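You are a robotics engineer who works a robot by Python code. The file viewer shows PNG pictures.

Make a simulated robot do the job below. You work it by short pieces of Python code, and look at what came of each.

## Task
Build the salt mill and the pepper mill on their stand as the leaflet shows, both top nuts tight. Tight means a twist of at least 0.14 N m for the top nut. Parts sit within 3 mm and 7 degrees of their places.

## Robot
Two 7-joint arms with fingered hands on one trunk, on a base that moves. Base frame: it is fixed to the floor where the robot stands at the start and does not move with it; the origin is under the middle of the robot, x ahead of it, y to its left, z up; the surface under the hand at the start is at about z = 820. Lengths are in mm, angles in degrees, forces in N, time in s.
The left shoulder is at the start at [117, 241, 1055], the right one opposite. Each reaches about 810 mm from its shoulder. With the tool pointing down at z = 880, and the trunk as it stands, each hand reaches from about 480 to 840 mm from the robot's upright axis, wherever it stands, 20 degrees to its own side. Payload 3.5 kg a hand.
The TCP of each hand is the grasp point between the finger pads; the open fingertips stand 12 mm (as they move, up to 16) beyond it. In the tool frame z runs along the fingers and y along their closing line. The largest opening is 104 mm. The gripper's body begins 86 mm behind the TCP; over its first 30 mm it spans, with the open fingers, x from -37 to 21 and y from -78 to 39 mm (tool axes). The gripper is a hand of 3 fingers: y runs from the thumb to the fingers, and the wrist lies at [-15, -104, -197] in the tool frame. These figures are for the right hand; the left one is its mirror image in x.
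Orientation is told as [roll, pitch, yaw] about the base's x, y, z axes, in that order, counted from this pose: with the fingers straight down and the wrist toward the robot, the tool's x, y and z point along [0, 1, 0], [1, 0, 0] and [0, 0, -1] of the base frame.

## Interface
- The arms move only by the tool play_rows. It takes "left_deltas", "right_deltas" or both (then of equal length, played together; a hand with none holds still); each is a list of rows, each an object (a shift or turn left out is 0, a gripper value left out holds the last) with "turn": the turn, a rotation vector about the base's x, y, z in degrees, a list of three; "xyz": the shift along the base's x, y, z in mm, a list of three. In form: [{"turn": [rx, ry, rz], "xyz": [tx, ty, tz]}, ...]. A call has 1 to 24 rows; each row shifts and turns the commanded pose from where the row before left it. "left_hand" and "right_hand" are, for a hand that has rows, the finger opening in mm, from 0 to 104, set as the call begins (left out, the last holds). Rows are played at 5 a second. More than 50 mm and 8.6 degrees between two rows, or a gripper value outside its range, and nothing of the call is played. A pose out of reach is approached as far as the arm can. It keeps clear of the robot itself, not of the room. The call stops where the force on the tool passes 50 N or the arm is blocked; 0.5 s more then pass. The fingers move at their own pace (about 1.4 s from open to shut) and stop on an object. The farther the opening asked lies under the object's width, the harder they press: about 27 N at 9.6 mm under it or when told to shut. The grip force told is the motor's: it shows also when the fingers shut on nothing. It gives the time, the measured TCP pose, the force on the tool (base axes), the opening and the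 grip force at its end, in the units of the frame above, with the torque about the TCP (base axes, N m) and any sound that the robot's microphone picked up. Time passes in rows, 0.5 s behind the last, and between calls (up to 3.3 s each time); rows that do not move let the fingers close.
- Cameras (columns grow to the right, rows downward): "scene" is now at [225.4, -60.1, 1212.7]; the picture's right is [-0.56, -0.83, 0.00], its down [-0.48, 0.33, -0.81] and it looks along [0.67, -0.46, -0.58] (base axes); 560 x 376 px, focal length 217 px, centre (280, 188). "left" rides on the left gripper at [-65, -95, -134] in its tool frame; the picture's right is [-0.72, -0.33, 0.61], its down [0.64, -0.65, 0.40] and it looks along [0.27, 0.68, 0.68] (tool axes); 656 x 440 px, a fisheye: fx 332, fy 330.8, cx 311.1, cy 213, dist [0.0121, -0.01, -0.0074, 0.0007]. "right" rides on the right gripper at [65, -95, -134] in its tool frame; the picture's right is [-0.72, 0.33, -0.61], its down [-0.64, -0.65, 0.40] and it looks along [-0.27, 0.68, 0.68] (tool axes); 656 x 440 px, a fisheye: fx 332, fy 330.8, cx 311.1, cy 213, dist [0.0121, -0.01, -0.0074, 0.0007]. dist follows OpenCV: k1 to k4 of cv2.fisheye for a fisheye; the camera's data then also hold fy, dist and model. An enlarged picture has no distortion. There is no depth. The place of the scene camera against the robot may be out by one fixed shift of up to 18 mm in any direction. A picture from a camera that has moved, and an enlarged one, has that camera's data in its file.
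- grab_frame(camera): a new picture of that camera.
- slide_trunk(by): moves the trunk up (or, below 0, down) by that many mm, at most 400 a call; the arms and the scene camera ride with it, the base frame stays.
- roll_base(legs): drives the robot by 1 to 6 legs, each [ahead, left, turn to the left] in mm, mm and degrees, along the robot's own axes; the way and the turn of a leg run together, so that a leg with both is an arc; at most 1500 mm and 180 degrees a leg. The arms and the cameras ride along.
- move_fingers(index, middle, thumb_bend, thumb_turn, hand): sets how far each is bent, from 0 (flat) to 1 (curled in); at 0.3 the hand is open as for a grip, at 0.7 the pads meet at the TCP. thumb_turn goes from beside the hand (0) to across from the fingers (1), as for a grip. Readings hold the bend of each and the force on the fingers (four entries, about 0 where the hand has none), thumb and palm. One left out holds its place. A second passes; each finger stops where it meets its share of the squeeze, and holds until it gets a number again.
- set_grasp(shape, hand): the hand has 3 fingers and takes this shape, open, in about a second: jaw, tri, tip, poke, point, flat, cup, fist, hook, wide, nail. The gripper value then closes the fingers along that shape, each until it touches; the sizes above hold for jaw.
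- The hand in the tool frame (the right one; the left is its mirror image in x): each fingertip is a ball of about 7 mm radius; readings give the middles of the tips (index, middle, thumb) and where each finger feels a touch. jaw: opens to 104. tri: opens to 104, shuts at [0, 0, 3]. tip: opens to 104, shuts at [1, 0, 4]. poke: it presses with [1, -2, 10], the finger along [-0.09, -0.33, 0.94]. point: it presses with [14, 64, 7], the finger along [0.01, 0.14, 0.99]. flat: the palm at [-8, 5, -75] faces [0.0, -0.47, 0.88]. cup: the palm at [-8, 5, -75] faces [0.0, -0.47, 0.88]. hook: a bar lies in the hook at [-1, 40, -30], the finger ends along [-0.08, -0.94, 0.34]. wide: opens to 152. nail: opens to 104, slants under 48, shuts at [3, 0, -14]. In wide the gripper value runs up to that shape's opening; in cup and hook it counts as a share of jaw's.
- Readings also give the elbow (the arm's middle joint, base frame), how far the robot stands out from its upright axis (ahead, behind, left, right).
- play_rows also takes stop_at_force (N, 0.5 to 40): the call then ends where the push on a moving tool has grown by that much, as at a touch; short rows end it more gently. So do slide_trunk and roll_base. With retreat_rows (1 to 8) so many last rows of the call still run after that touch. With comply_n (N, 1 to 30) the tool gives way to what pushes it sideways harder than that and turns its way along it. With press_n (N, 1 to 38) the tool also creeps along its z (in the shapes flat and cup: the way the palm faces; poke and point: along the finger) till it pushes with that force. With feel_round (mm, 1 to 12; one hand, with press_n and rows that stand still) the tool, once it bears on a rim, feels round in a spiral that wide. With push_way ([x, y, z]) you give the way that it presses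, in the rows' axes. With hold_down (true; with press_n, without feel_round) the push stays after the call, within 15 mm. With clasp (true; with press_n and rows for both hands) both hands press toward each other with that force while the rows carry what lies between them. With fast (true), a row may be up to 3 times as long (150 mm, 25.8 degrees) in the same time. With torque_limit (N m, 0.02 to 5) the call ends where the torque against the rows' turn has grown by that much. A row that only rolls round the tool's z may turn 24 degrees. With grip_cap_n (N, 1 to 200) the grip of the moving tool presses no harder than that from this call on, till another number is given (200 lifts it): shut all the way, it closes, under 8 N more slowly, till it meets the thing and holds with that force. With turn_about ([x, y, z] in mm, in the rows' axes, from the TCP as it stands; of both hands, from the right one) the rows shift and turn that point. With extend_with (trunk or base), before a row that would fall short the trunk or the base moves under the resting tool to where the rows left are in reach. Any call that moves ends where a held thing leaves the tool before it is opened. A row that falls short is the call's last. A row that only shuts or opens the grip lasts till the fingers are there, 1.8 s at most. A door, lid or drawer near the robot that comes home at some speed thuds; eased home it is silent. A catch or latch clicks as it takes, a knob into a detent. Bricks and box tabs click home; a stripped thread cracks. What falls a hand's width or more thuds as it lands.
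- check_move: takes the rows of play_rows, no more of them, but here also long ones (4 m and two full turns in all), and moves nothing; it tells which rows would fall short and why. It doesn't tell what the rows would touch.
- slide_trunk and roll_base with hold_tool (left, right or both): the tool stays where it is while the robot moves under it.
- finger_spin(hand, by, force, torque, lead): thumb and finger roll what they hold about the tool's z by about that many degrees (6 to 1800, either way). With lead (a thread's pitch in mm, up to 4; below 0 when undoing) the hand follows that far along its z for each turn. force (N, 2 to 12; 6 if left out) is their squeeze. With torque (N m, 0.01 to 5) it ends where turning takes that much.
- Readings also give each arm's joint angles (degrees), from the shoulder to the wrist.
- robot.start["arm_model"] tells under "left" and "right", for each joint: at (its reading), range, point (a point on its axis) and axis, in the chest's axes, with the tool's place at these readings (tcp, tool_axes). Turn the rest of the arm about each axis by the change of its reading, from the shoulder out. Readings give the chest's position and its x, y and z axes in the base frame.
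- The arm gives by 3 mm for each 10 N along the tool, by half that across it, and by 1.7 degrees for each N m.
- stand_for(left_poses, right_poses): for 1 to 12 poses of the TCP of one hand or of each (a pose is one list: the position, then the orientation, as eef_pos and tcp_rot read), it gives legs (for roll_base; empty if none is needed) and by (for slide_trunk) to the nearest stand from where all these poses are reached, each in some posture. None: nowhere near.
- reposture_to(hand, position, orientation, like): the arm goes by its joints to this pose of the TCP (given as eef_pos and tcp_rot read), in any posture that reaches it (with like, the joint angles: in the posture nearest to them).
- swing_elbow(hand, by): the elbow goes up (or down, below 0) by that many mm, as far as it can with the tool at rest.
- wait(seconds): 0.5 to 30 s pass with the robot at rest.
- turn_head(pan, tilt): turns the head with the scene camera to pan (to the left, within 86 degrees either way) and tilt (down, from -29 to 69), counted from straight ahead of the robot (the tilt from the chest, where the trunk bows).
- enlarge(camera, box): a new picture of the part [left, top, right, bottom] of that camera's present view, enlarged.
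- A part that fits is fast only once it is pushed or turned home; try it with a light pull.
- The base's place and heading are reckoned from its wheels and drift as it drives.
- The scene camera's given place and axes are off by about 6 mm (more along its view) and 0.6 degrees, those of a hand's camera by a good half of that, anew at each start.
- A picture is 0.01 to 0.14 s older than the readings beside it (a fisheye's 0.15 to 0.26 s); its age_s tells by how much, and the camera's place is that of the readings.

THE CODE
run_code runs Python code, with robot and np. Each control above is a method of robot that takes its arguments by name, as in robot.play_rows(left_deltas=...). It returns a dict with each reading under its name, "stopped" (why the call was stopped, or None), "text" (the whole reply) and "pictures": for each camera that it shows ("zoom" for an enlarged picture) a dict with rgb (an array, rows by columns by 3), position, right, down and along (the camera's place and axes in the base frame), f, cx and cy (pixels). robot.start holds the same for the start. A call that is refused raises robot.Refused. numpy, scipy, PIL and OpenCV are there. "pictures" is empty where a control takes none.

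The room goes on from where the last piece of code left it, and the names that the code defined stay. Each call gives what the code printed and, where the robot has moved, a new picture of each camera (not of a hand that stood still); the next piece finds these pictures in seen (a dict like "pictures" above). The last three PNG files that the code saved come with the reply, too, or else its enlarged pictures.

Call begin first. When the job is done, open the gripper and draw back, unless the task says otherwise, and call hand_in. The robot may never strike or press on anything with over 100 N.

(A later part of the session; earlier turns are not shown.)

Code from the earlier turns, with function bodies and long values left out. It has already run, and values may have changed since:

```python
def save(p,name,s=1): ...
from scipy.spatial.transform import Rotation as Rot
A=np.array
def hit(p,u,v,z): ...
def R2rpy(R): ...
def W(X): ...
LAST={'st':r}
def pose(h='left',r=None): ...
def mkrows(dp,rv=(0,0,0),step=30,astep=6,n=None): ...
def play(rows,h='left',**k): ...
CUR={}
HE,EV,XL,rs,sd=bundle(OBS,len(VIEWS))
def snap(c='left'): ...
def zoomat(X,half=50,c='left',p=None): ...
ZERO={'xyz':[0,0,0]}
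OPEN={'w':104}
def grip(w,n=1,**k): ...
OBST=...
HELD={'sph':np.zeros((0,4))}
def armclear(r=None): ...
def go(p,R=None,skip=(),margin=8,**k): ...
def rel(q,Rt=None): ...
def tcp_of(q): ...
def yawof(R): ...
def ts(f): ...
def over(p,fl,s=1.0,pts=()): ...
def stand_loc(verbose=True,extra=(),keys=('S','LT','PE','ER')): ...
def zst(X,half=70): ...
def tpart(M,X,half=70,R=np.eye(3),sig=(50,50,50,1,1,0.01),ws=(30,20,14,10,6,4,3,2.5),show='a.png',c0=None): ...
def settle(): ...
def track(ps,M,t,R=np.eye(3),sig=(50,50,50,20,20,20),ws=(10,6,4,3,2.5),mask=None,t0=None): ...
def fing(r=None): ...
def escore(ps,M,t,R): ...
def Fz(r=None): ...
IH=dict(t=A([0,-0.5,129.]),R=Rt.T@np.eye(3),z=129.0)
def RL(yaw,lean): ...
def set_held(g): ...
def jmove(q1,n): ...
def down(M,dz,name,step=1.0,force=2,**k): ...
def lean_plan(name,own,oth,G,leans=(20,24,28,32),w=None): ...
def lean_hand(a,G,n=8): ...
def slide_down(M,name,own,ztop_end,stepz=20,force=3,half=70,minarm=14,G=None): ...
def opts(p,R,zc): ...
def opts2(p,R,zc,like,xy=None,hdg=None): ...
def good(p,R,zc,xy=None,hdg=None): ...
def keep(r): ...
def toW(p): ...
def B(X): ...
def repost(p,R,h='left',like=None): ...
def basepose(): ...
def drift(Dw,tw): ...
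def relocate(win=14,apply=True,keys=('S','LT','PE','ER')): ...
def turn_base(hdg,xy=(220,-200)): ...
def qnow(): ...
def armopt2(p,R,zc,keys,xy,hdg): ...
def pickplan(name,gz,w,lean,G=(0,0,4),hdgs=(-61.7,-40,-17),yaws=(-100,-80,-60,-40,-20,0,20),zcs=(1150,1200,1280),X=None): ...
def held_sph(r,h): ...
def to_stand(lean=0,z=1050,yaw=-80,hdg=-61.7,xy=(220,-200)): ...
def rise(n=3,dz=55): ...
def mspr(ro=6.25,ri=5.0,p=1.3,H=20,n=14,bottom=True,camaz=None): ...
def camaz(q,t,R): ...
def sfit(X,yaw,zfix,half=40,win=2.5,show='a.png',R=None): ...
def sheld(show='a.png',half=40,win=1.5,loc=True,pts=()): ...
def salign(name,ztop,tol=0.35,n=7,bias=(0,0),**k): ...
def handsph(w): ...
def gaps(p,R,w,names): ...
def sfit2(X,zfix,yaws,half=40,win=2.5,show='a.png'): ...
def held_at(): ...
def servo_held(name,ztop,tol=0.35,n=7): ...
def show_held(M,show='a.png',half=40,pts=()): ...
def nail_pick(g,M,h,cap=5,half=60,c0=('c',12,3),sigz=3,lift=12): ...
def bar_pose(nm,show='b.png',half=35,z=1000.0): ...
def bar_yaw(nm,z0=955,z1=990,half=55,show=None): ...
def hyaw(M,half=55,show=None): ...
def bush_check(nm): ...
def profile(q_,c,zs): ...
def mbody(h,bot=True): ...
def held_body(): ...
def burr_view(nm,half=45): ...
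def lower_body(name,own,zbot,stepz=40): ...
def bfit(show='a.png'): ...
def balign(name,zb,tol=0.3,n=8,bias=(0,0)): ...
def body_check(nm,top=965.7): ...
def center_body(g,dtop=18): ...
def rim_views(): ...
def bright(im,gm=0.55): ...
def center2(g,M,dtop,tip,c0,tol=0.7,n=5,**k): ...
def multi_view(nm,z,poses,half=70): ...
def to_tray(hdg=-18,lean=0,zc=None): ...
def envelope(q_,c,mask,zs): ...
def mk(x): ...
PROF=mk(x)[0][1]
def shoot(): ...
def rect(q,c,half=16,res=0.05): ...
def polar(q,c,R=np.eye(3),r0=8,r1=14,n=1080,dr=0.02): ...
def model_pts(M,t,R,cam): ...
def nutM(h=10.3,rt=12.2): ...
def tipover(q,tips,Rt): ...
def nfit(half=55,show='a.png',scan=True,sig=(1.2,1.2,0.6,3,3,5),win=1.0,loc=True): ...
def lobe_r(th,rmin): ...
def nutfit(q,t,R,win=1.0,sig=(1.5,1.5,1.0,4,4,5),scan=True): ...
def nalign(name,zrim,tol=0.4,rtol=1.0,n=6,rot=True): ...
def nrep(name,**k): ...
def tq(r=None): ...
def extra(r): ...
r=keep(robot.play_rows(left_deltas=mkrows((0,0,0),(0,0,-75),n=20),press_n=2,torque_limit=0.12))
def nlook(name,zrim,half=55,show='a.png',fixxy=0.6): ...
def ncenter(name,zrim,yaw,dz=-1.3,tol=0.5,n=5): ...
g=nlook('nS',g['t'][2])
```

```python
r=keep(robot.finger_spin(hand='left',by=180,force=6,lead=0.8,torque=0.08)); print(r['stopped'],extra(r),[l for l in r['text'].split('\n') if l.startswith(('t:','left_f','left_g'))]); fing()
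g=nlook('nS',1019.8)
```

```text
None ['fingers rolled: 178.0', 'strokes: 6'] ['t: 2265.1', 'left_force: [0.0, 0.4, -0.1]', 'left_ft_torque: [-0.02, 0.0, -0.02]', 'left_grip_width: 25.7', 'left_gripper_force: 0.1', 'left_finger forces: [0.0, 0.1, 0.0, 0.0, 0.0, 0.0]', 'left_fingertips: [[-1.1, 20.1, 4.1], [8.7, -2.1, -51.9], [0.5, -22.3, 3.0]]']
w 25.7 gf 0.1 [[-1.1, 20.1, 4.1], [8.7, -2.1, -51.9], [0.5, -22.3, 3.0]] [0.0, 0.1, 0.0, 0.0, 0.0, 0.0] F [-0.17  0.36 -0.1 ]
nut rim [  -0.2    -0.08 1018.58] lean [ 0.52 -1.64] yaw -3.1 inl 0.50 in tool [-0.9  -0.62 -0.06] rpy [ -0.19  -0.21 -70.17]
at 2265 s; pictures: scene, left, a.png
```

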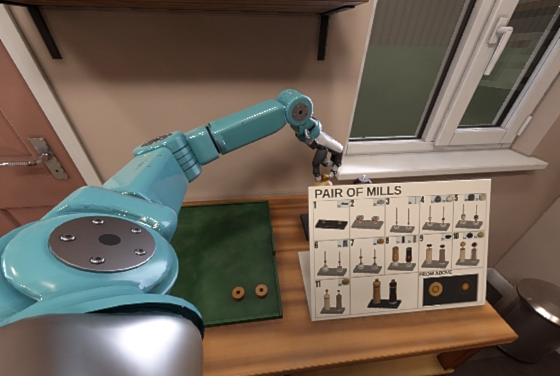

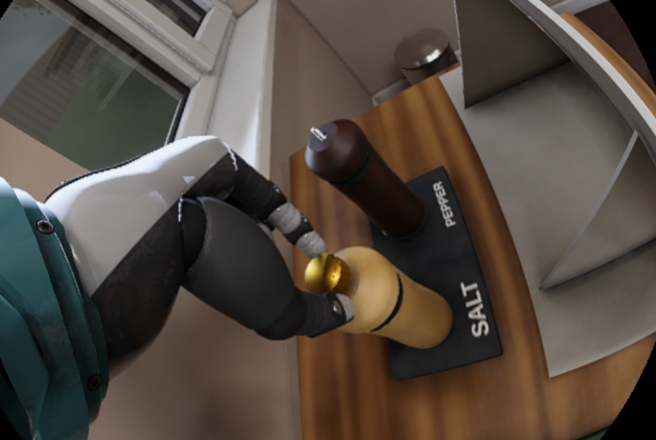

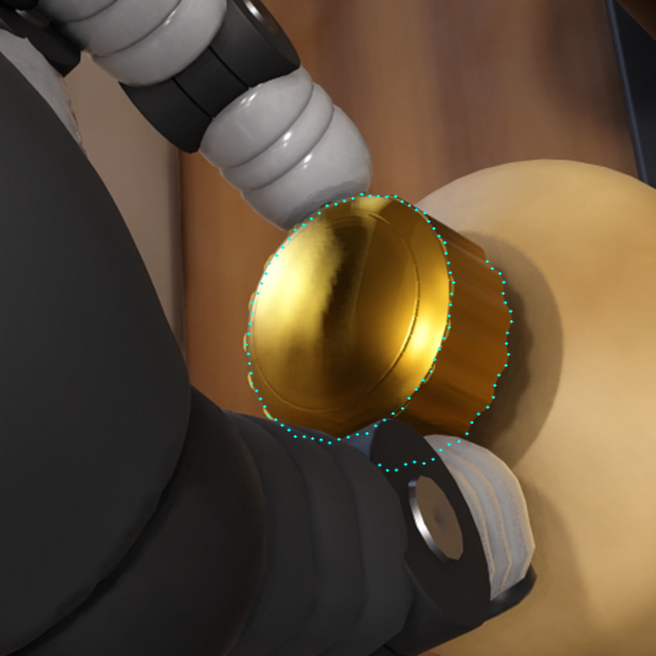

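```python
def spin(by,**k):
    r=keep(robot.finger_spin(hand='left',by=by,**k)); print(r['stopped'],extra(r),[l for l in r['text'].split('\n') if l.startswith(('t:','left_force','left_ft','left_g'))]); return r
r=spin(240,force=6,lead=2.0,torque=0.08); g=nlook('nS',1017.6)
```

```text
None ['fingers rolled: 237.0', 'strokes: 7'] ['t: 2281.7', 'left_force: [-1.0, -0.4, 0.5]', 'left_ft_torque: [0.01, 0.01, 0.02]', 'left_grip_width: 27.9', 'left_gripper_force: 0.0']
nut rim [   0.06   -0.32 1017.92] lean [ 0.61 -1.69] yaw -14.4 inl 0.61 in tool [-0.69 -0.62 -1.17] rpy [ -0.24  -0.12 -70.17]
at 2282 s; pictures: scene, a.png
```

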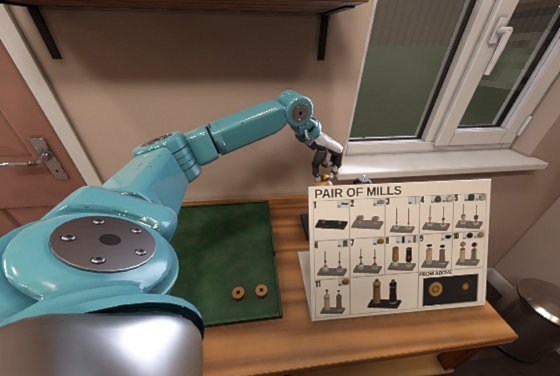

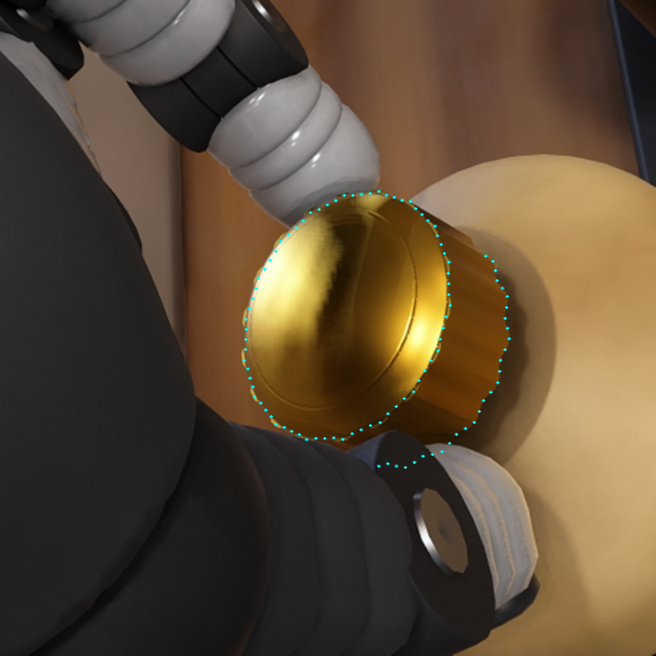

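```python
r=spin(400,force=6,lead=1.0,torque=0.08); g=nlook('nS',1016.8)
```

```text
None ['fingers rolled: 397.0', 'strokes: 11'] ['t: 2306.4', 'left_force: [-0.1, -0.5, 0.2]', 'left_ft_torque: [0.02, -0.02, -0.02]', 'left_grip_width: 29.1', 'left_gripper_force: 0.2']
nut rim [  -0.28   -0.28 1017.  ] lean [0.33 0.52] yaw -12.2 inl 0.59 in tool [-0.88 -0.29 -1.14] rpy [ -0.16  -0.22 -70.17]
at 2306 s; pictures: scene, a.png
```

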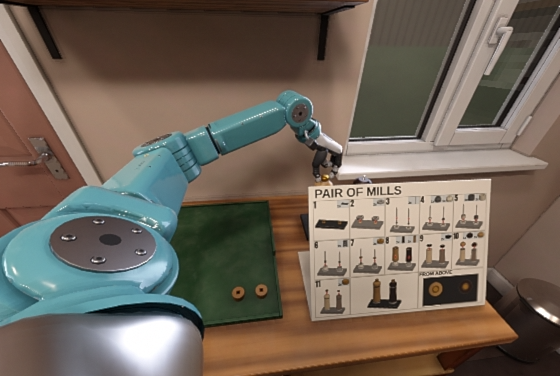

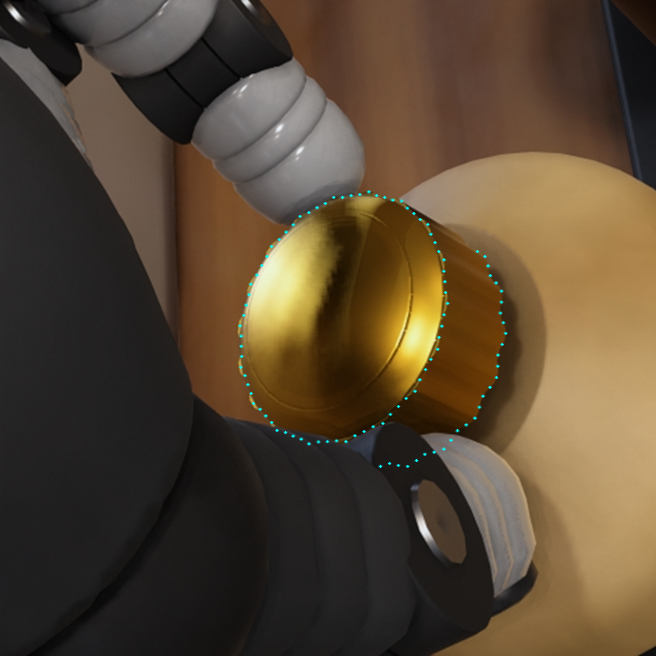

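```python
r=spin(400,force=6,lead=0.8,torque=0.08); g=nlook('nS',1016.4)
```

```text
None ['fingers rolled: 399.0', 'strokes: 10'] ['t: 2329.1', 'left_force: [-0.6, -0.3, 0.4]', 'left_ft_torque: [-0.01, -0.04, 0.03]', 'left_grip_width: 30.5', 'left_gripper_force: 0.0']
nut rim [   0.23   -0.38 1017.24] lean [1.95 0.52] yaw 4.7 inl 0.56 in tool [-0.46 -0.2  -2.4 ] rpy [ -0.19  -0.17 -70.17]
at 2329 s; pictures: scene, a.png
```

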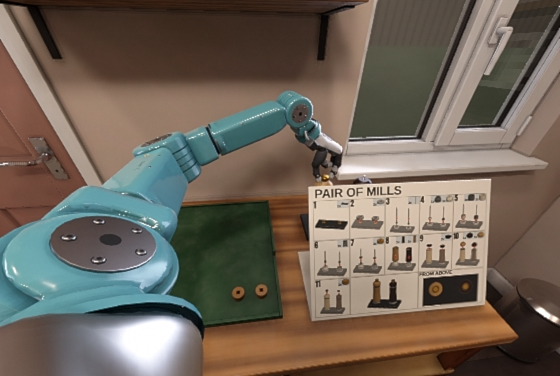

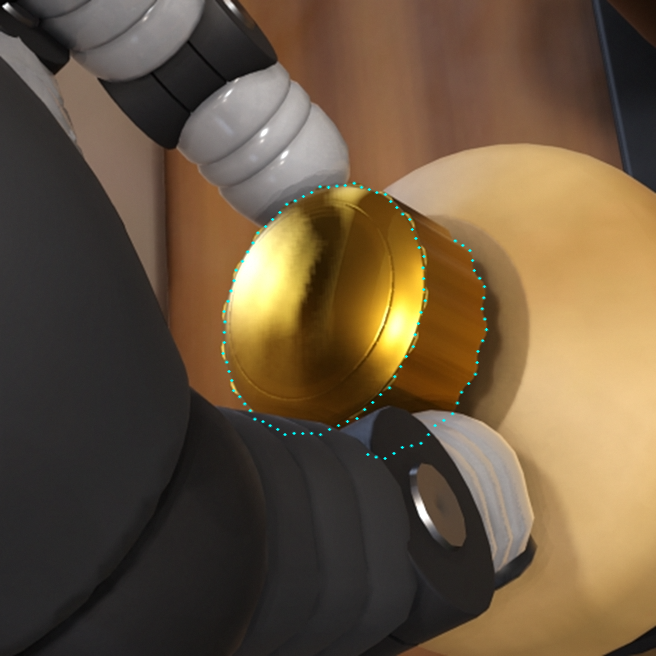

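```python
r=spin(400,force=6,lead=0.5,torque=0.08); g=nlook('nS',1016.4)
```

```text
None ['fingers rolled: 399.0', 'strokes: 9'] ['t: 2350.0', 'left_force: [-0.3, -0.3, 0.1]', 'left_ft_torque: [-0.03, 0.0, -0.04]', 'left_grip_width: 29.0', 'left_gripper_force: 0.1']
nut rim [  -0.17   -0.21 1016.42] lean [0.16 0.15] yaw 4.4 inl 0.58 in tool [-0.66 -0.51 -2.13] rpy [ -0.17  -0.15 -70.16]
at 2350 s; pictures: scene, a.png
```

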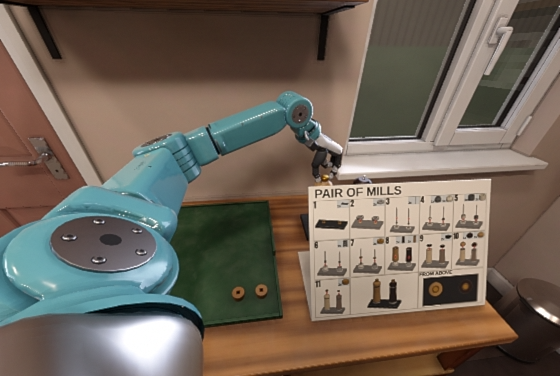

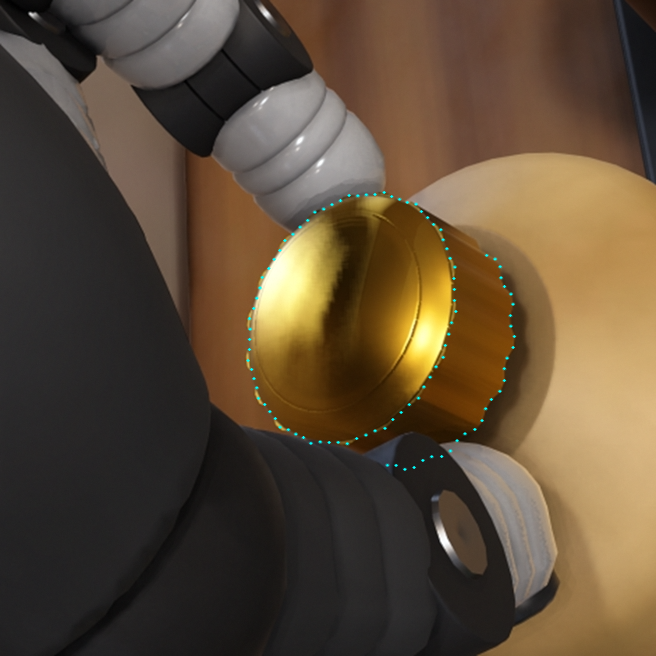

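```python
def tavg(n=8):
    T=[];F=[]
    for k in range(n):
        r=keep(robot.wait(seconds=0.5)); T.append(r['left_ft_torque']); F.append(r['left_force'])
    T=A(T); print('Tz %.3f +- %.3f'%(T[:,2].mean(),T[:,2].std()/np.sqrt(n-1)),'Txy',T[:,:2].mean(0).round(3),'F',W(A(F).mean(0))); return T[:,2].mean()
grip(34,2); ncenter('nS',1016.4,-45,dz=-1.2); T0=tavg(10)
grip(0,1,grip_cap_n=18); settle(); settle(); fing(); print(LAST['st']['left_touch']); tavg(4)
g=nlook('nS',1016.4,show=None)
r=keep(robot.play_rows(left_deltas=mkrows((0,0,0),(0,0,-20),n=20),torque_limit=0.12)); print(r['stopped'],r['left_ft_torque'],extra(r)); tavg(6); fing()
g=nlook('nS',1016.4)
```

```text
tcp err [-0.09 -0.62 -0.73] rot [ 0.22 -0.06 25.16]
  tcp err [-0.74 -0.31  0.45] rot [ 0.05 -0.23  0.03]
  tcp err [-0.88  0.87 -0.72] rot [ 0.1  -0.15  0.06]
  tcp err [ 0.32 -0.56  0.6 ] rot [-0.   -0.25  0.03]
  tcp err [ 0.09 -0.21 -0.72] rot [ 0.09 -0.17  0.06]
Tz -0.002 +- 0.010 Txy [ 0. -0.] F [ 0.06 -0.11  0.29]
w 17.7 gf 17.6 [[-1.1, 12.9, 4.7], [8.2, -3.0, -58.8], [0.3, -19.3, 3.4]] [16.6, 0.1, 0.0, 0.1, 16.5, 0.0] F [ 0.28 -0.86  0.1 ]
[[-1.0, 10.3, 3.7], None, [-0.6, -14.4, 2.1]]
Tz -0.005 +- 0.009 Txy [-0.03 -0.01] F [-0.11  0.17 -0.12]
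nut rim [  -1.46    0.28 1016.86] lean [-0.3  -0.12] yaw 5.7 inl 0.56 in tool [-1.24 -2.01 -2.59] rpy [ -0.17   0.03 -45.07]
stopped in row 15 (left hand): the torque grew by the amount asked; the commanded pose is now the measured one [0.0, -0.02, 0.14] ["left joints allow a turn about the tool's z of: [80.0, -140.0]", 'stopped in row 15 (left hand): the torque grew by the amount asked; the commanded pose is now the measured one']
Tz 0.145 +- 0.013 Txy [-0.01 -0.01] F [-0.26 -0.03 -0.38]
w 17.4 gf 18.5 [[-1.3, 14.2, 4.2], [8.2, -3.0, -58.8], [-2.0, -18.5, 2.8]] [16.6, 0.1, 0.1, 0.0, 16.6, 0.0] F [-0.57  0.29 -0.1 ]
nut rim [  -1.      0.29 1017.11] lean [-0.3  -0.68] yaw -1.0 inl 0.51 in tool [-2.19 -1.67 -2.51] rpy [  0.01   0.07 -58.12]
at 2375 s; pictures: scene, left, a.png
```

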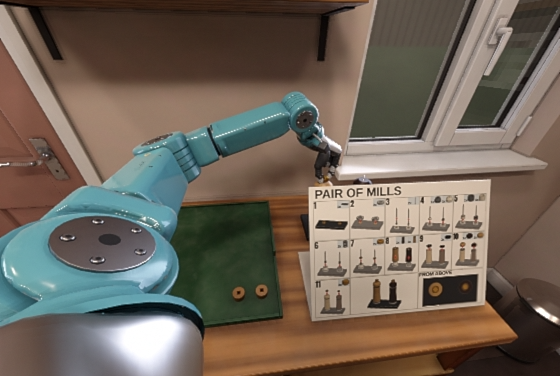

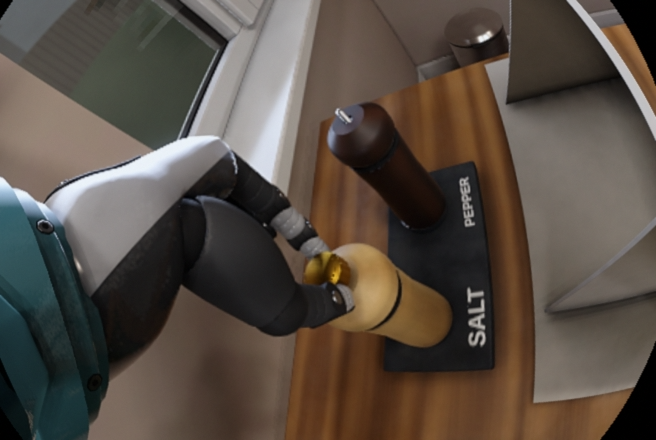

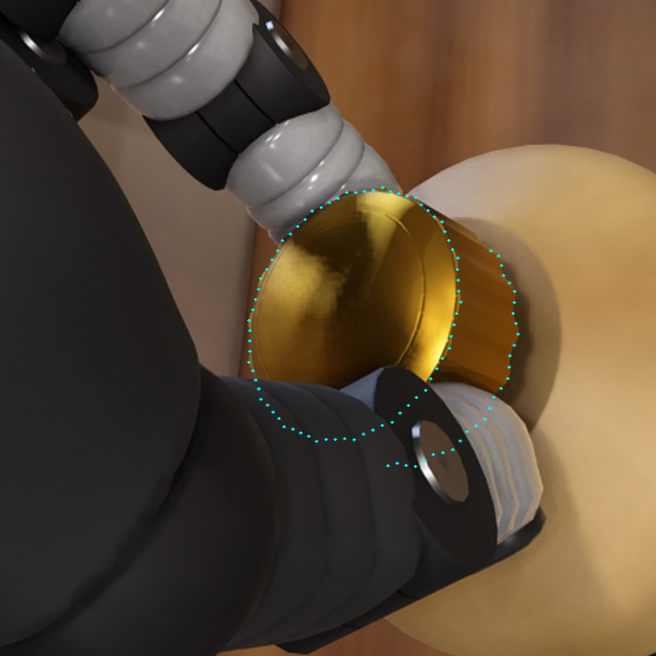

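```python
grip(0,1,grip_cap_n=26); settle(); fing(); T=tavg(6)
for k in range(8):
    if T>0.20: break
    r=keep(robot.play_rows(left_deltas=mkrows((0,0,0),(0,0,-3),n=4),torque_limit=0.15)); print(r['stopped'],[l for l in extra(r) if 'allow' not in l],r['left_tcp_rot']); T=tavg(8)
fing(); g=nlook('nS',1016.4)
```

```text
w 15.8 gf 25.9 [[0.4, 13.8, 3.9], [8.2, -3.0, -58.8], [-2.0, -18.5, 2.8]] [24.0, 0.0, 0.0, 0.1, 24.0, 0.0] F [ 0.32  0.26 -0.2 ]
Tz 0.103 +- 0.011 Txy [-0.01 -0.01] F [-0.49 -0.    0.03]
None [] [ -0.1   -0.   -85.89]
Tz 0.148 +- 0.006 Txy [-0.01 -0.  ] F [-0.53 -0.06  0.21]
None [] [  0.1   -0.2  -88.79]
Tz 0.160 +- 0.005 Txy [-0.02 -0.02] F [-0.14 -0.06  0.37]
None [] [ -0.3   -0.1  -91.99]
Tz 0.191 +- 0.009 Txy [-0.05 -0.  ] F [-0.34  0.01 -0.12]
None [] [  0.     0.1  -94.89]
Tz 0.204 +- 0.006 Txy [-0.04 -0.01] F [-0.18 -0.18  0.3 ]
w 16.4 gf 25.9 [[0.4, 13.8, 3.9], [8.2, -3.0, -58.8], [-1.6, -17.1, 2.1]] [25.6, 0.0, 0.0, 0.0, 25.6, 0.0] F [ 0.27 -1.08  0.4 ]
nut rim [   0.38    0.7  1017.88] lean [ 1.47 -0.86] yaw 9.9 inl 0.48 in tool [-1.11 -1.6  -3.62] rpy [  0.14  -0.03 -69.77]
at 2400 s; pictures: scene, left, a.png
```

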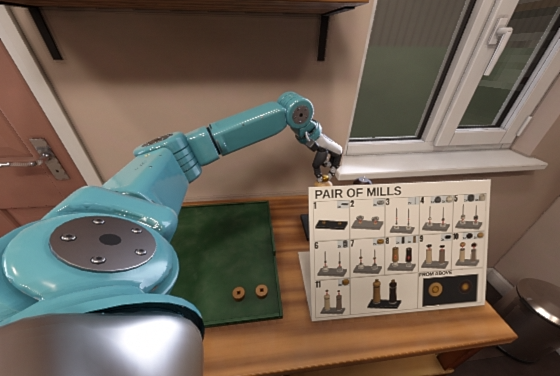

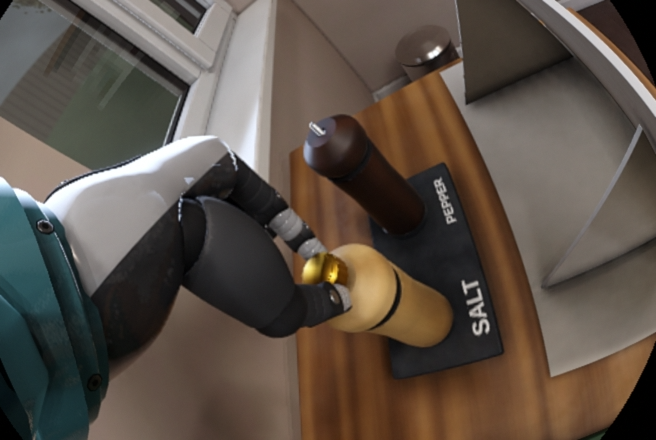

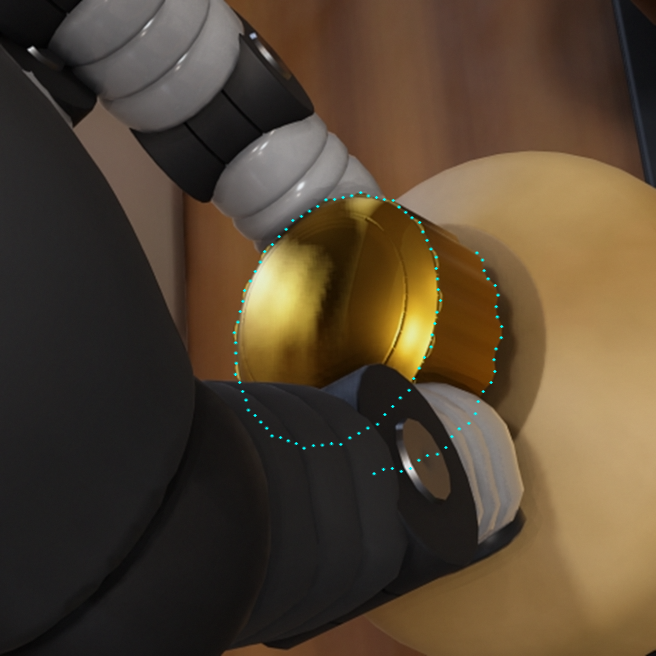

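```python
r=grip(38,3); print(extra(r)); settle(); fing(); g=nlook('nS',1016.4,show=None)
r=play(mkrows((0,0,25),step=4),stop_at_force=3); settle(); stand_loc()
g=nlook('nS',1016.4); OBST['shS']=(879,-456.8,12.6,1021)
q=zst(A([*XL['salt'][:2],990]),75); g=track(q,[('rev',PROF)],A([879,-457,1002.4]),np.eye(3),sig=(0.5,0.5,5,3,3,0.01),ws=(8,6,4,3,2.5)); print(ts(g)); save(over(q,[g]),'b.png')
```

```text
["left joints allow a turn about the tool's z of: [70.0, -160.0]"]
w 38.6 gf 0.1 [[-0.3, 26.1, 3.6], [8.8, -3.7, -47.7], [-0.1, -26.7, 3.1]] [0.0, 0.0, 0.0, 0.0, 0.0, 0.0] F [ 0.07 -0.41 -0.2 ]
nut rim [   0.41   -0.44 1016.31] lean [ 0.44 -0.35] yaw -6.5 inl 0.64 in tool [-1.35 -0.53 -1.79] rpy [  0.15   0.1  -70.12]
loc ['S', 'LT', 'PE', 'ER'] dx [-1.13 -0.16 -0.14  0.04 -0.04  0.03] maxres 0.19 TCP [ 881.15 -456.66 1039.44] [  0.07  -0.   -70.13]
nut rim [   0.03    0.45 1017.2 ] lean [ 1.6  -0.52] yaw -6.7 inl 0.66 in tool [-1.6  -1.01 22.24] rpy [  0.07  -0.   -70.13]
t [ 879.16 -456.27 1002.53] axis-lean(u,v) [-0.4  -0.87] yaw -0.0 inl 0.64 rms 0.36 sd [0.23 0.2  0.3  0.64 0.76 0.01]
at 2405 s; pictures: scene, left, a.png, b.png
```

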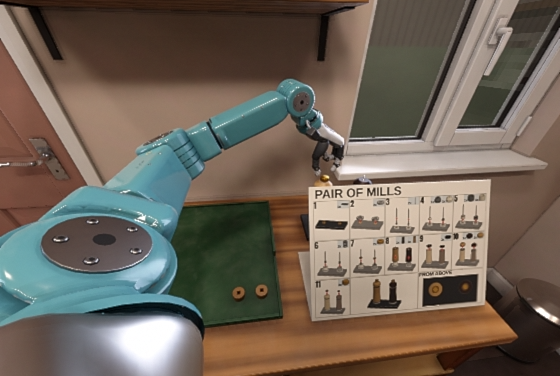

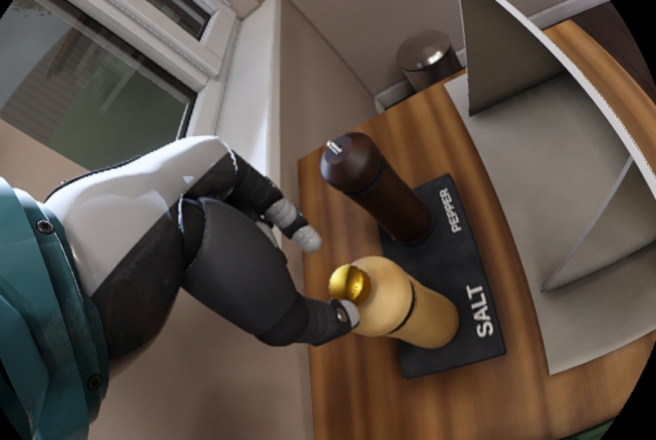

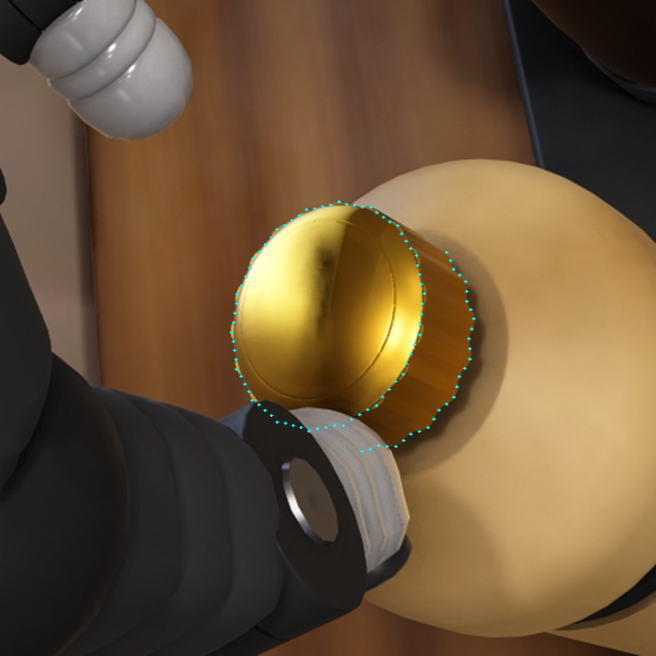

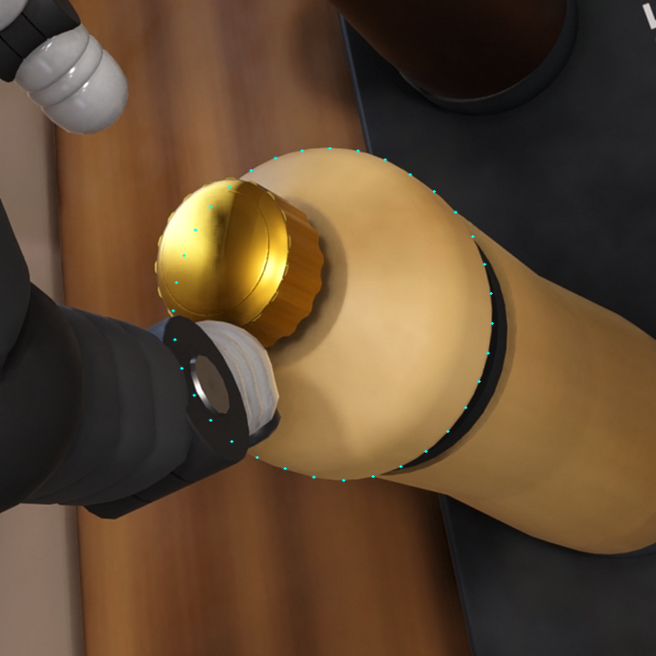

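```python
def yaw_only(name):
    g=nlook(name,1016.4,show=None); return ((yawof(g['R'])+10)%20)-10
def proof(name,yaw,target=0.165):
    ncenter(name,1016.4,yaw,dz=-1.2,n=4); y0=yaw_only(name)
    grip(0,1,grip_cap_n=26); settle(); settle(); fing(); T=tavg(4)
    r=keep(robot.play_rows(left_deltas=mkrows((0,0,0),(0,0,-12),n=16),torque_limit=0.10)); T=tavg(8)
    for k in range(10):
        if T>target: break
        r=keep(robot.play_rows(left_deltas=mkrows((0,0,0),(0,0,-1.5 if T>target-0.04 else -2.5),n=3),torque_limit=0.15)); print(r['stopped'],[l for l in extra(r) if 'allow' not in l],r['left_tcp_rot']); T=tavg(8)
    y1=yaw_only(name); grip(38,3); settle(); y2=yaw_only(name); print('yaw before %.1f loaded %.1f after %.1f at %.3f N m'%(y0,y1,y2,T))
proof('nS',-60)
```

```text
tcp err [ 1.25  0.16 24.14] rot [-0.03  0.07 10.13]
  tcp err [-0.39 -0.35 -0.72] rot [-0.03 -0.27  0.33]
  tcp err [-0.46 -0.41  0.29] rot [-0.01 -0.24  0.33]
  tcp err [-0.09  0.68  0.13] rot [-0.01 -0.32  0.32]
nut rim [   0.05    0.21 1016.99] lean [ 0.09 -0.44] yaw -6.4 inl 0.71 in tool [-0.62  0.08 -1.65] rpy [ -0.28   0.17 -60.32]
w 16.5 gf 26.0 [[-0.7, 12.7, 3.5], [8.4, -2.9, -57.8], [-2.0, -18.7, 2.5]] [24.7, 0.0, 0.0, 0.1, 24.5, 0.1] F [ 0.41  0.07 -0.4 ]
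Tz 0.023 +- 0.003 Txy [-0.04 -0.02] F [-0.12 -0.52 -0.03]
Tz 0.158 +- 0.011 Txy [-0.03 -0.  ] F [-0.11 -0.5  -0.01]
None [] [ -0.    -0.2  -95.39]
Tz 0.198 +- 0.009 Txy [-0.04 -0.02] F [-0.09 -0.61 -0.05]
nut rim [   0.85    1.44 1016.72] lean [2.2 1.3] yaw 8.5 inl 0.37 in tool [-1.09 -1.76 -1.65] rpy [  0.03  -0.19 -70.24]
nut rim [  -0.52    0.39 1016.54] lean [ 1.54 -0.24] yaw -7.4 inl 0.62 in tool [-2.55 -0.88 -1.07] rpy [  0.17  -0.19 -70.89]
yaw before -6.4 loaded 8.5 after -7.4 at 0.198 N m
at 2433 s; pictures: scene, left, 5226_zoom.png, 5227_zoom.png, 5228_zoom.png
```

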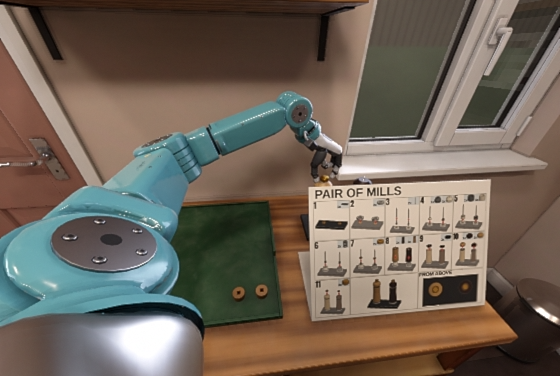

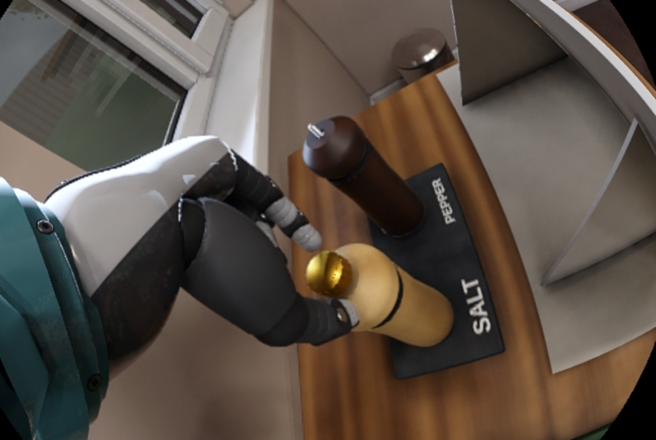

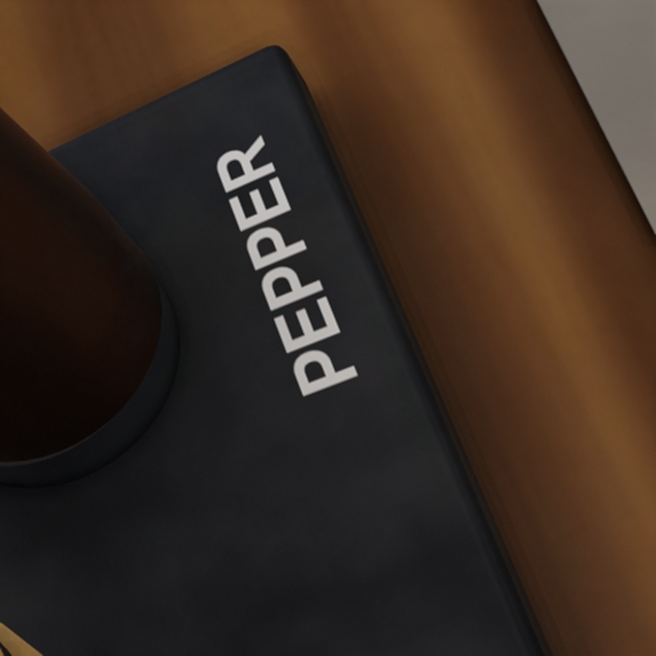

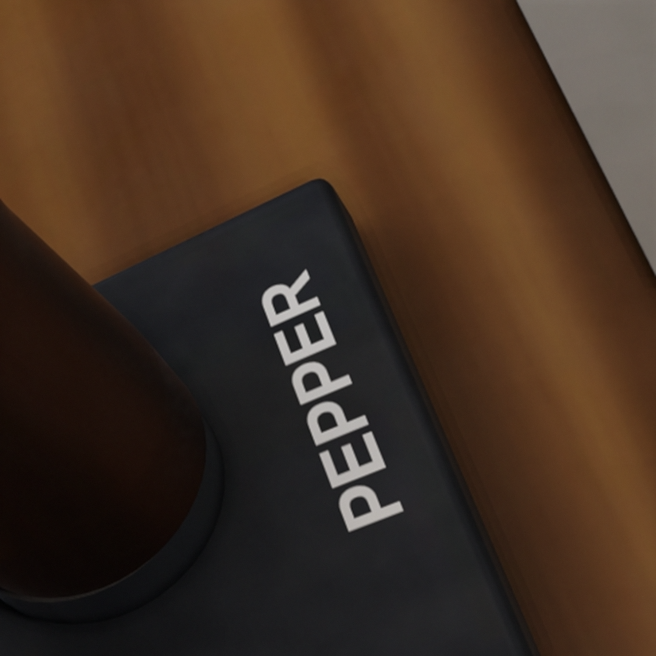

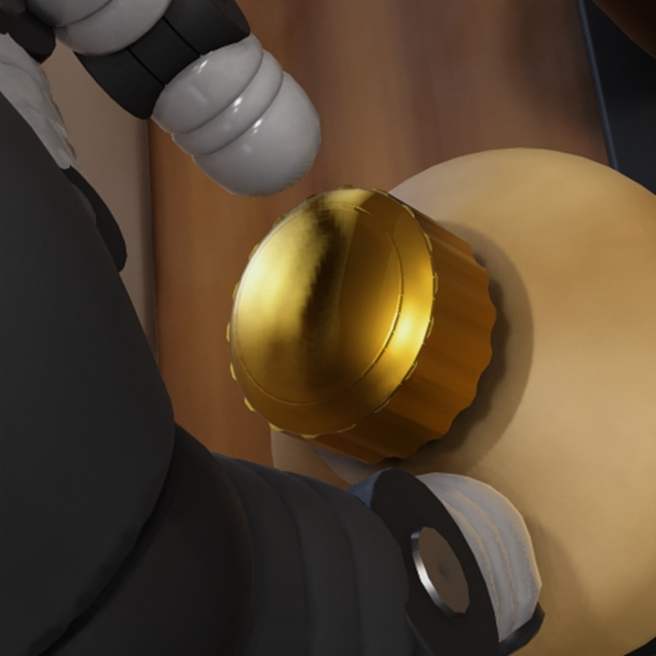

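```python
r=play(mkrows((0,0,36),step=4),stop_at_force=3); go((865,-390,1052),RL(-78,0),step=12)
for hd in (-20,-10,0,10):
    for zc in (1130,1170,1210):
        print(hd,zc,[(yw,good((946,51,841),RL(yw,0),zc,(210,-200),hd)[0],good((946,51,900),RL(yw,0),zc,(210,-200),hd)[0]) for yw in (-60,-40,-20,0)])
```

```text
-20 1130 [(-60, 27, 31), (-40, 45, 48), (-20, 51, 51), (0, 52, 52)]
-20 1170 [(-60, 12, 22), (-40, 36, 42), (-20, 49, 52), (0, 52, 51)]
-20 1210 [(-60, -99, 4), (-40, 24, 33), (-20, 39, 46), (0, 46, 51)]
-10 1130 [(-60, -99, 7), (-40, 31, 34), (-20, 44, 47), (0, 51, 52)]
-10 1170 [(-60, -99, -99), (-40, 17, 25), (-20, 35, 40), (0, 42, 47)]
-10 1210 [(-60, -99, -99), (-40, -99, 9), (-20, 20, 30), (0, 30, 38)]
0 1130 [(-60, -99, -99), (-40, -99, 5), (-20, 24, 28), (0, 33, 36)]
0 1170 [(-60, -99, -99), (-40, -99, -99), (-20, 5, 17), (0, 20, 27)]
0 1210 [(-60, -99, -99), (-40, -99, -99), (-20, -99, -99), (0, -99, 12)]
10 1130 [(-60, -99, -99), (-40, -99, -99), (-20, -99, -99), (0, -99, 0)]
10 1170 [(-60, -99, -99), (-40, -99, -99), (-20, -99, -99), (0, -99, -99)]
10 1210 [(-60, -99, -99), (-40, -99, -99), (-20, -99, -99), (0, -99, -99)]
at 2437 s; pictures: scene, left
```

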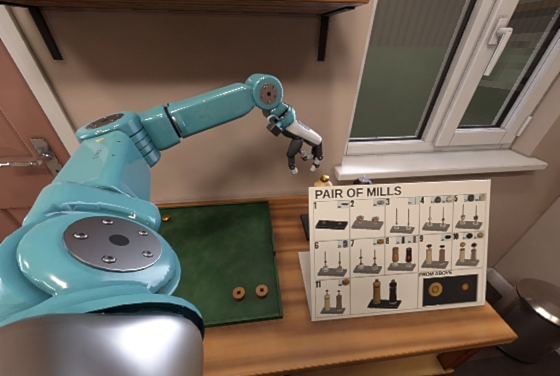

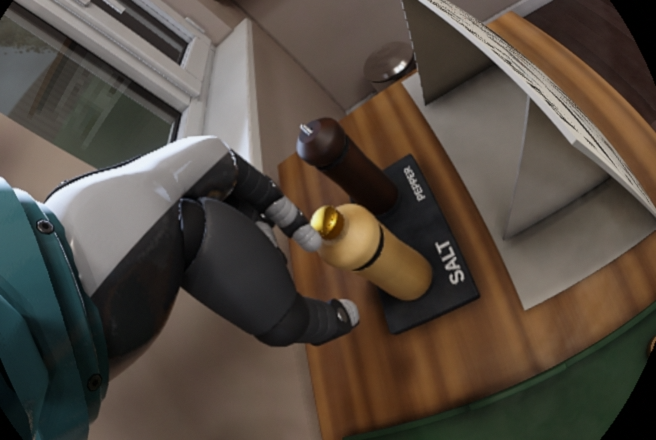

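```python
to_tray(-25,0,1170)
print([(yw,good((946,51,841),RL(yw,0),1170)[0]) for yw in (-60,-50,-40,-30,-20)])
go((860,70,960),RL(-45,0),step=18); go((925,60,885),RL(-40,0),step=14); settle(); print(qnow(),armclear())
MNR=[('c',12.0,0,'all')]
g=tpart(MNR,(946,51,842),half=45,c0=('c',12.0,8),sig=(50,50,1,0.3,0.3,0.01))
qR2=zoomat(g['W']+A([15,0,-8]),90); save(bright(qR2['rgb'],0.7),'b.png')
```

```text
base (array([ 214.31, -202.31,    0.  ]), np.float64(-24.986573289767655)) None
q [ 57.2 108.8 -44.8 108.  110.4 -54.5 -11.6]
[(-60, 25), (-50, 35), (-40, 43), (-30, 50), (-20, 52)]
[ 54.2  73.9 -47.2  72.8  94.7 -51.6 -26.4] (np.float64(169.81833782998876), 'wall')
t [ 19.64  -5.54 -42.29] axis-lean(u,v) [0.3  0.03] yaw 0.0 inl 0.66 rms 0.45 sd [0.27 0.05 0.35 0.22 0.21 0.01] W [944.56  54.75 843.16]
at 2446 s; pictures: scene, right, left, a.png, b.png
```

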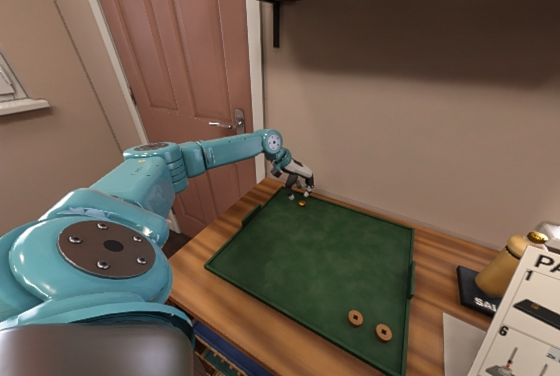

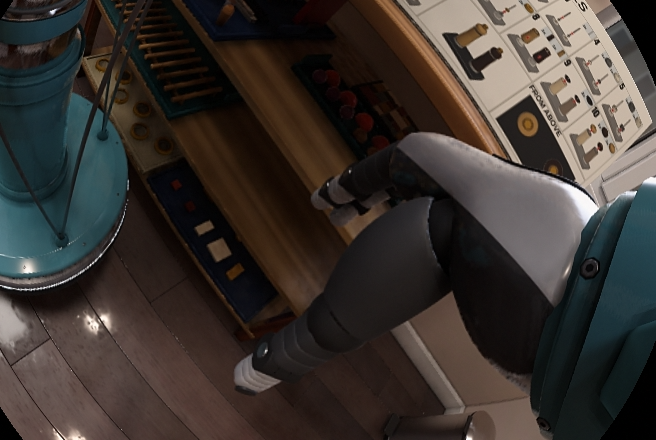

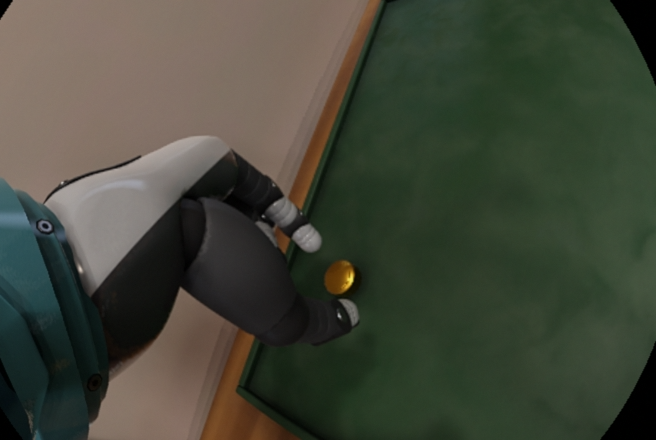

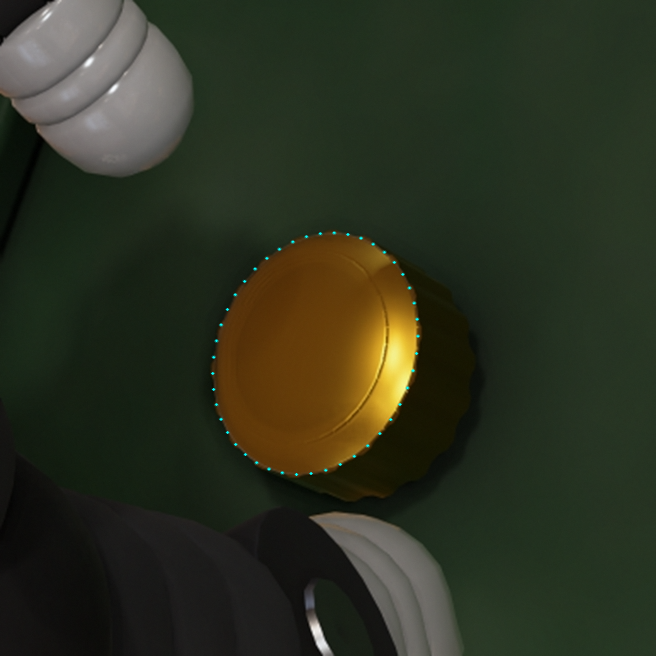

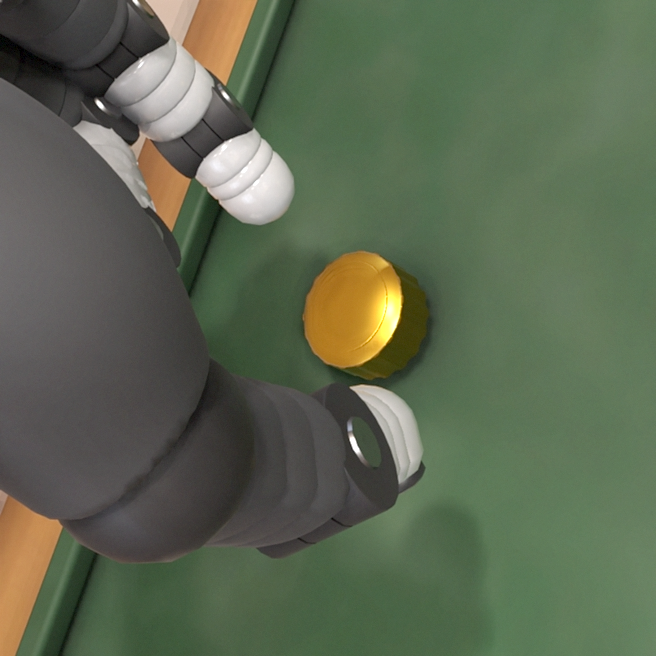

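```python
print([hit(qR2,u,v,g['W'][2]-14)-g['W'] for u,v in ((200,272),(80,600))])
OBST['nut2']=(g['W'][0],g['W'][1],12.5,847); grip(40,1)
TIPN=A([-0.6,-0.5,3.4])
go((g['W'][0]+0.5,g['W'][1],870),RL(-40,0),step=8,margin=3); settle()
g=tpart(MNR,g['W'],half=45,c0=('c',12.0,4),sig=(50,50,2,0.3,0.3,0.01),show=None)
g=center2(g,MNR,4.6,TIPN,('c',12.0,3),tol=0.6,n=6,half=45,sig=(50,50,3,0.3,0.3,0.01))
print(pose()[0],Fz(),'in tool',tcp_of(CUR['left'])[1].T@g['t']); fing()
```

```text
[array([ 58.92,   0.33, -14.  ]), array([ 58.07,  80.57, -14.  ])]
t [ -0.33  -0.99 -28.97] axis-lean(u,v) [ 0.25 -0.09] yaw 0.0 inl 0.53 rms 0.42 sd [0.24 0.04 0.34 0.23 0.23 0.01] W [944.94  55.33 841.19]
  off [  0.44  -0.84 -30.17]
t [-0.37 -0.13  0.09] axis-lean(u,v) [ 0.54 -0.06] yaw 0.0 inl 0.68 rms 0.41 sd [0.2  0.03 0.23 0.19 0.18 0.01] W [944.75  54.3  841.85]
  off [ 0.39  0.03 -1.11]
t [-0.72 -0.14  1.33] axis-lean(u,v) [ 0.47 -0.1 ] yaw 0.0 inl 0.57 rms 0.32 sd [0.19 0.03 0.22 0.18 0.19 0.01] W [944.47  54.88 842.57]
  off [0.06 0.01 0.12]
[945.39  54.9  841.8 ] [-0.82 -0.37  0.4 ] in tool [-0.57 -0.46 -1.32]
w 38.9 gf 0.1 [[0.5, 26.9, 4.3], [9.9, -4.1, -47.5], [0.0, -28.0, 3.0]] [0.0, 0.0, 0.0, 0.1, 0.1, 0.0] F [-0.82 -0.37  0.4 ]
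at 2453 s; pictures: scene, left, a.png
```

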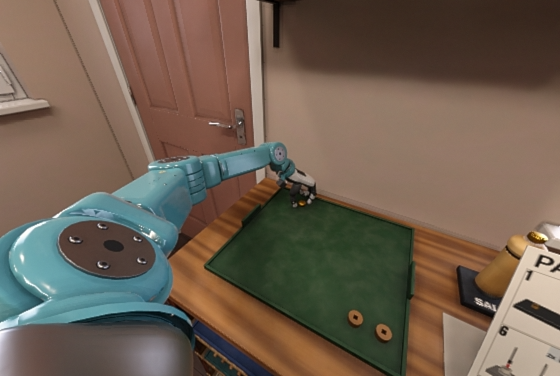

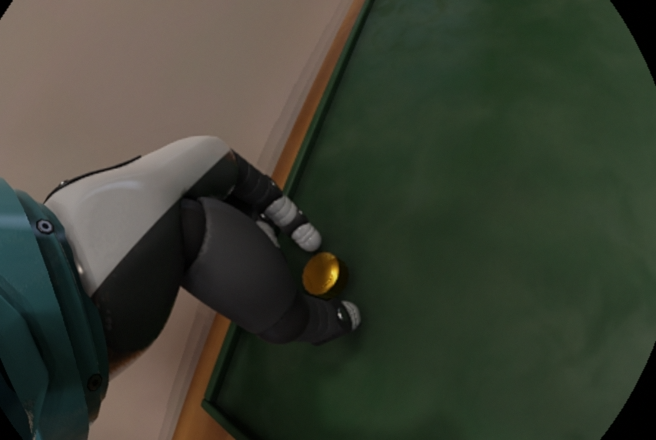

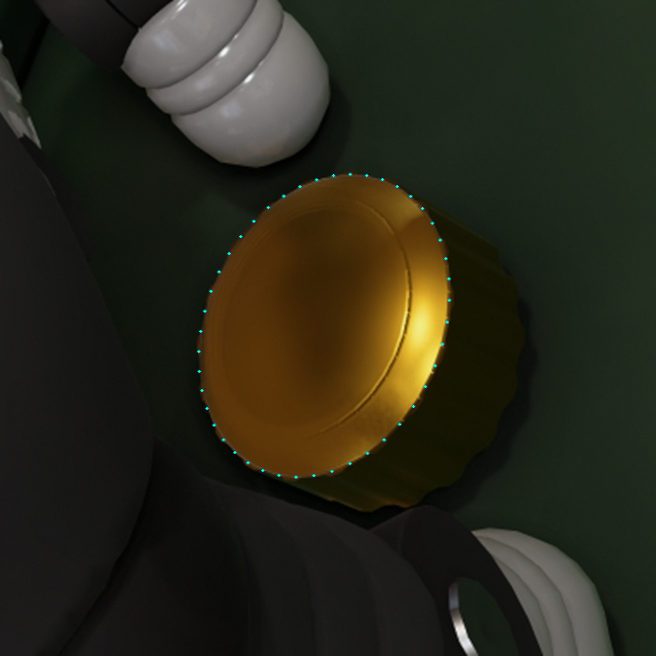

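```python
r=grip(0,1,grip_cap_n=7)
for k in range(8):
    r=settle()
    if r['left_gripper_force']>6.2: break
fing(); OPEN['w']=LAST['st']['left_grip_width']+3
play(mkrows((0,0,8),step=2)); settle(); settle(); fing(); print(LAST['st']['left_touch'])
p=snap(); q=rel(zoomat(tcp_of(p)[0]+g['t'],55)); g=nutfit(q,g['t'],np.eye(3),win=2.0); print(ts(g)); set_held(g); print(IH['t'],np.degrees(IH['R'][:2,2])); save(over(q,[g]),'a.png')
```

```text
w 19.4 gf 7.8 [[0.1, 18.2, 4.7], [8.3, -4.2, -58.0], [-0.7, -16.6, 2.7]] [6.6, 0.0, 0.0, 0.0, 6.6, 0.0] F [-0.84  0.16 -0.7 ]
w 18.6 gf 6.9 [[0.1, 18.2, 4.7], [7.5, -2.3, -57.6], [-0.7, -16.6, 2.7]] [6.3, 0.0, 0.0, 0.1, 6.4, 0.0] F [-0.79  0.3  -0.4 ]
[[0.6, 13.0, 4.3], None, [-0.4, -10.6, 3.5]]
t [ 0.6  -1.02  1.64] axis-lean(u,v) [ 0.92 -0.97] yaw 4.1 inl 0.51 rms 0.40 sd [0.17 0.04 0.22 0.29 0.22 0.31]
[-0.4   1.11 -1.64] [-0.29  1.44]
at 2458 s; pictures: scene, left, a.png
```

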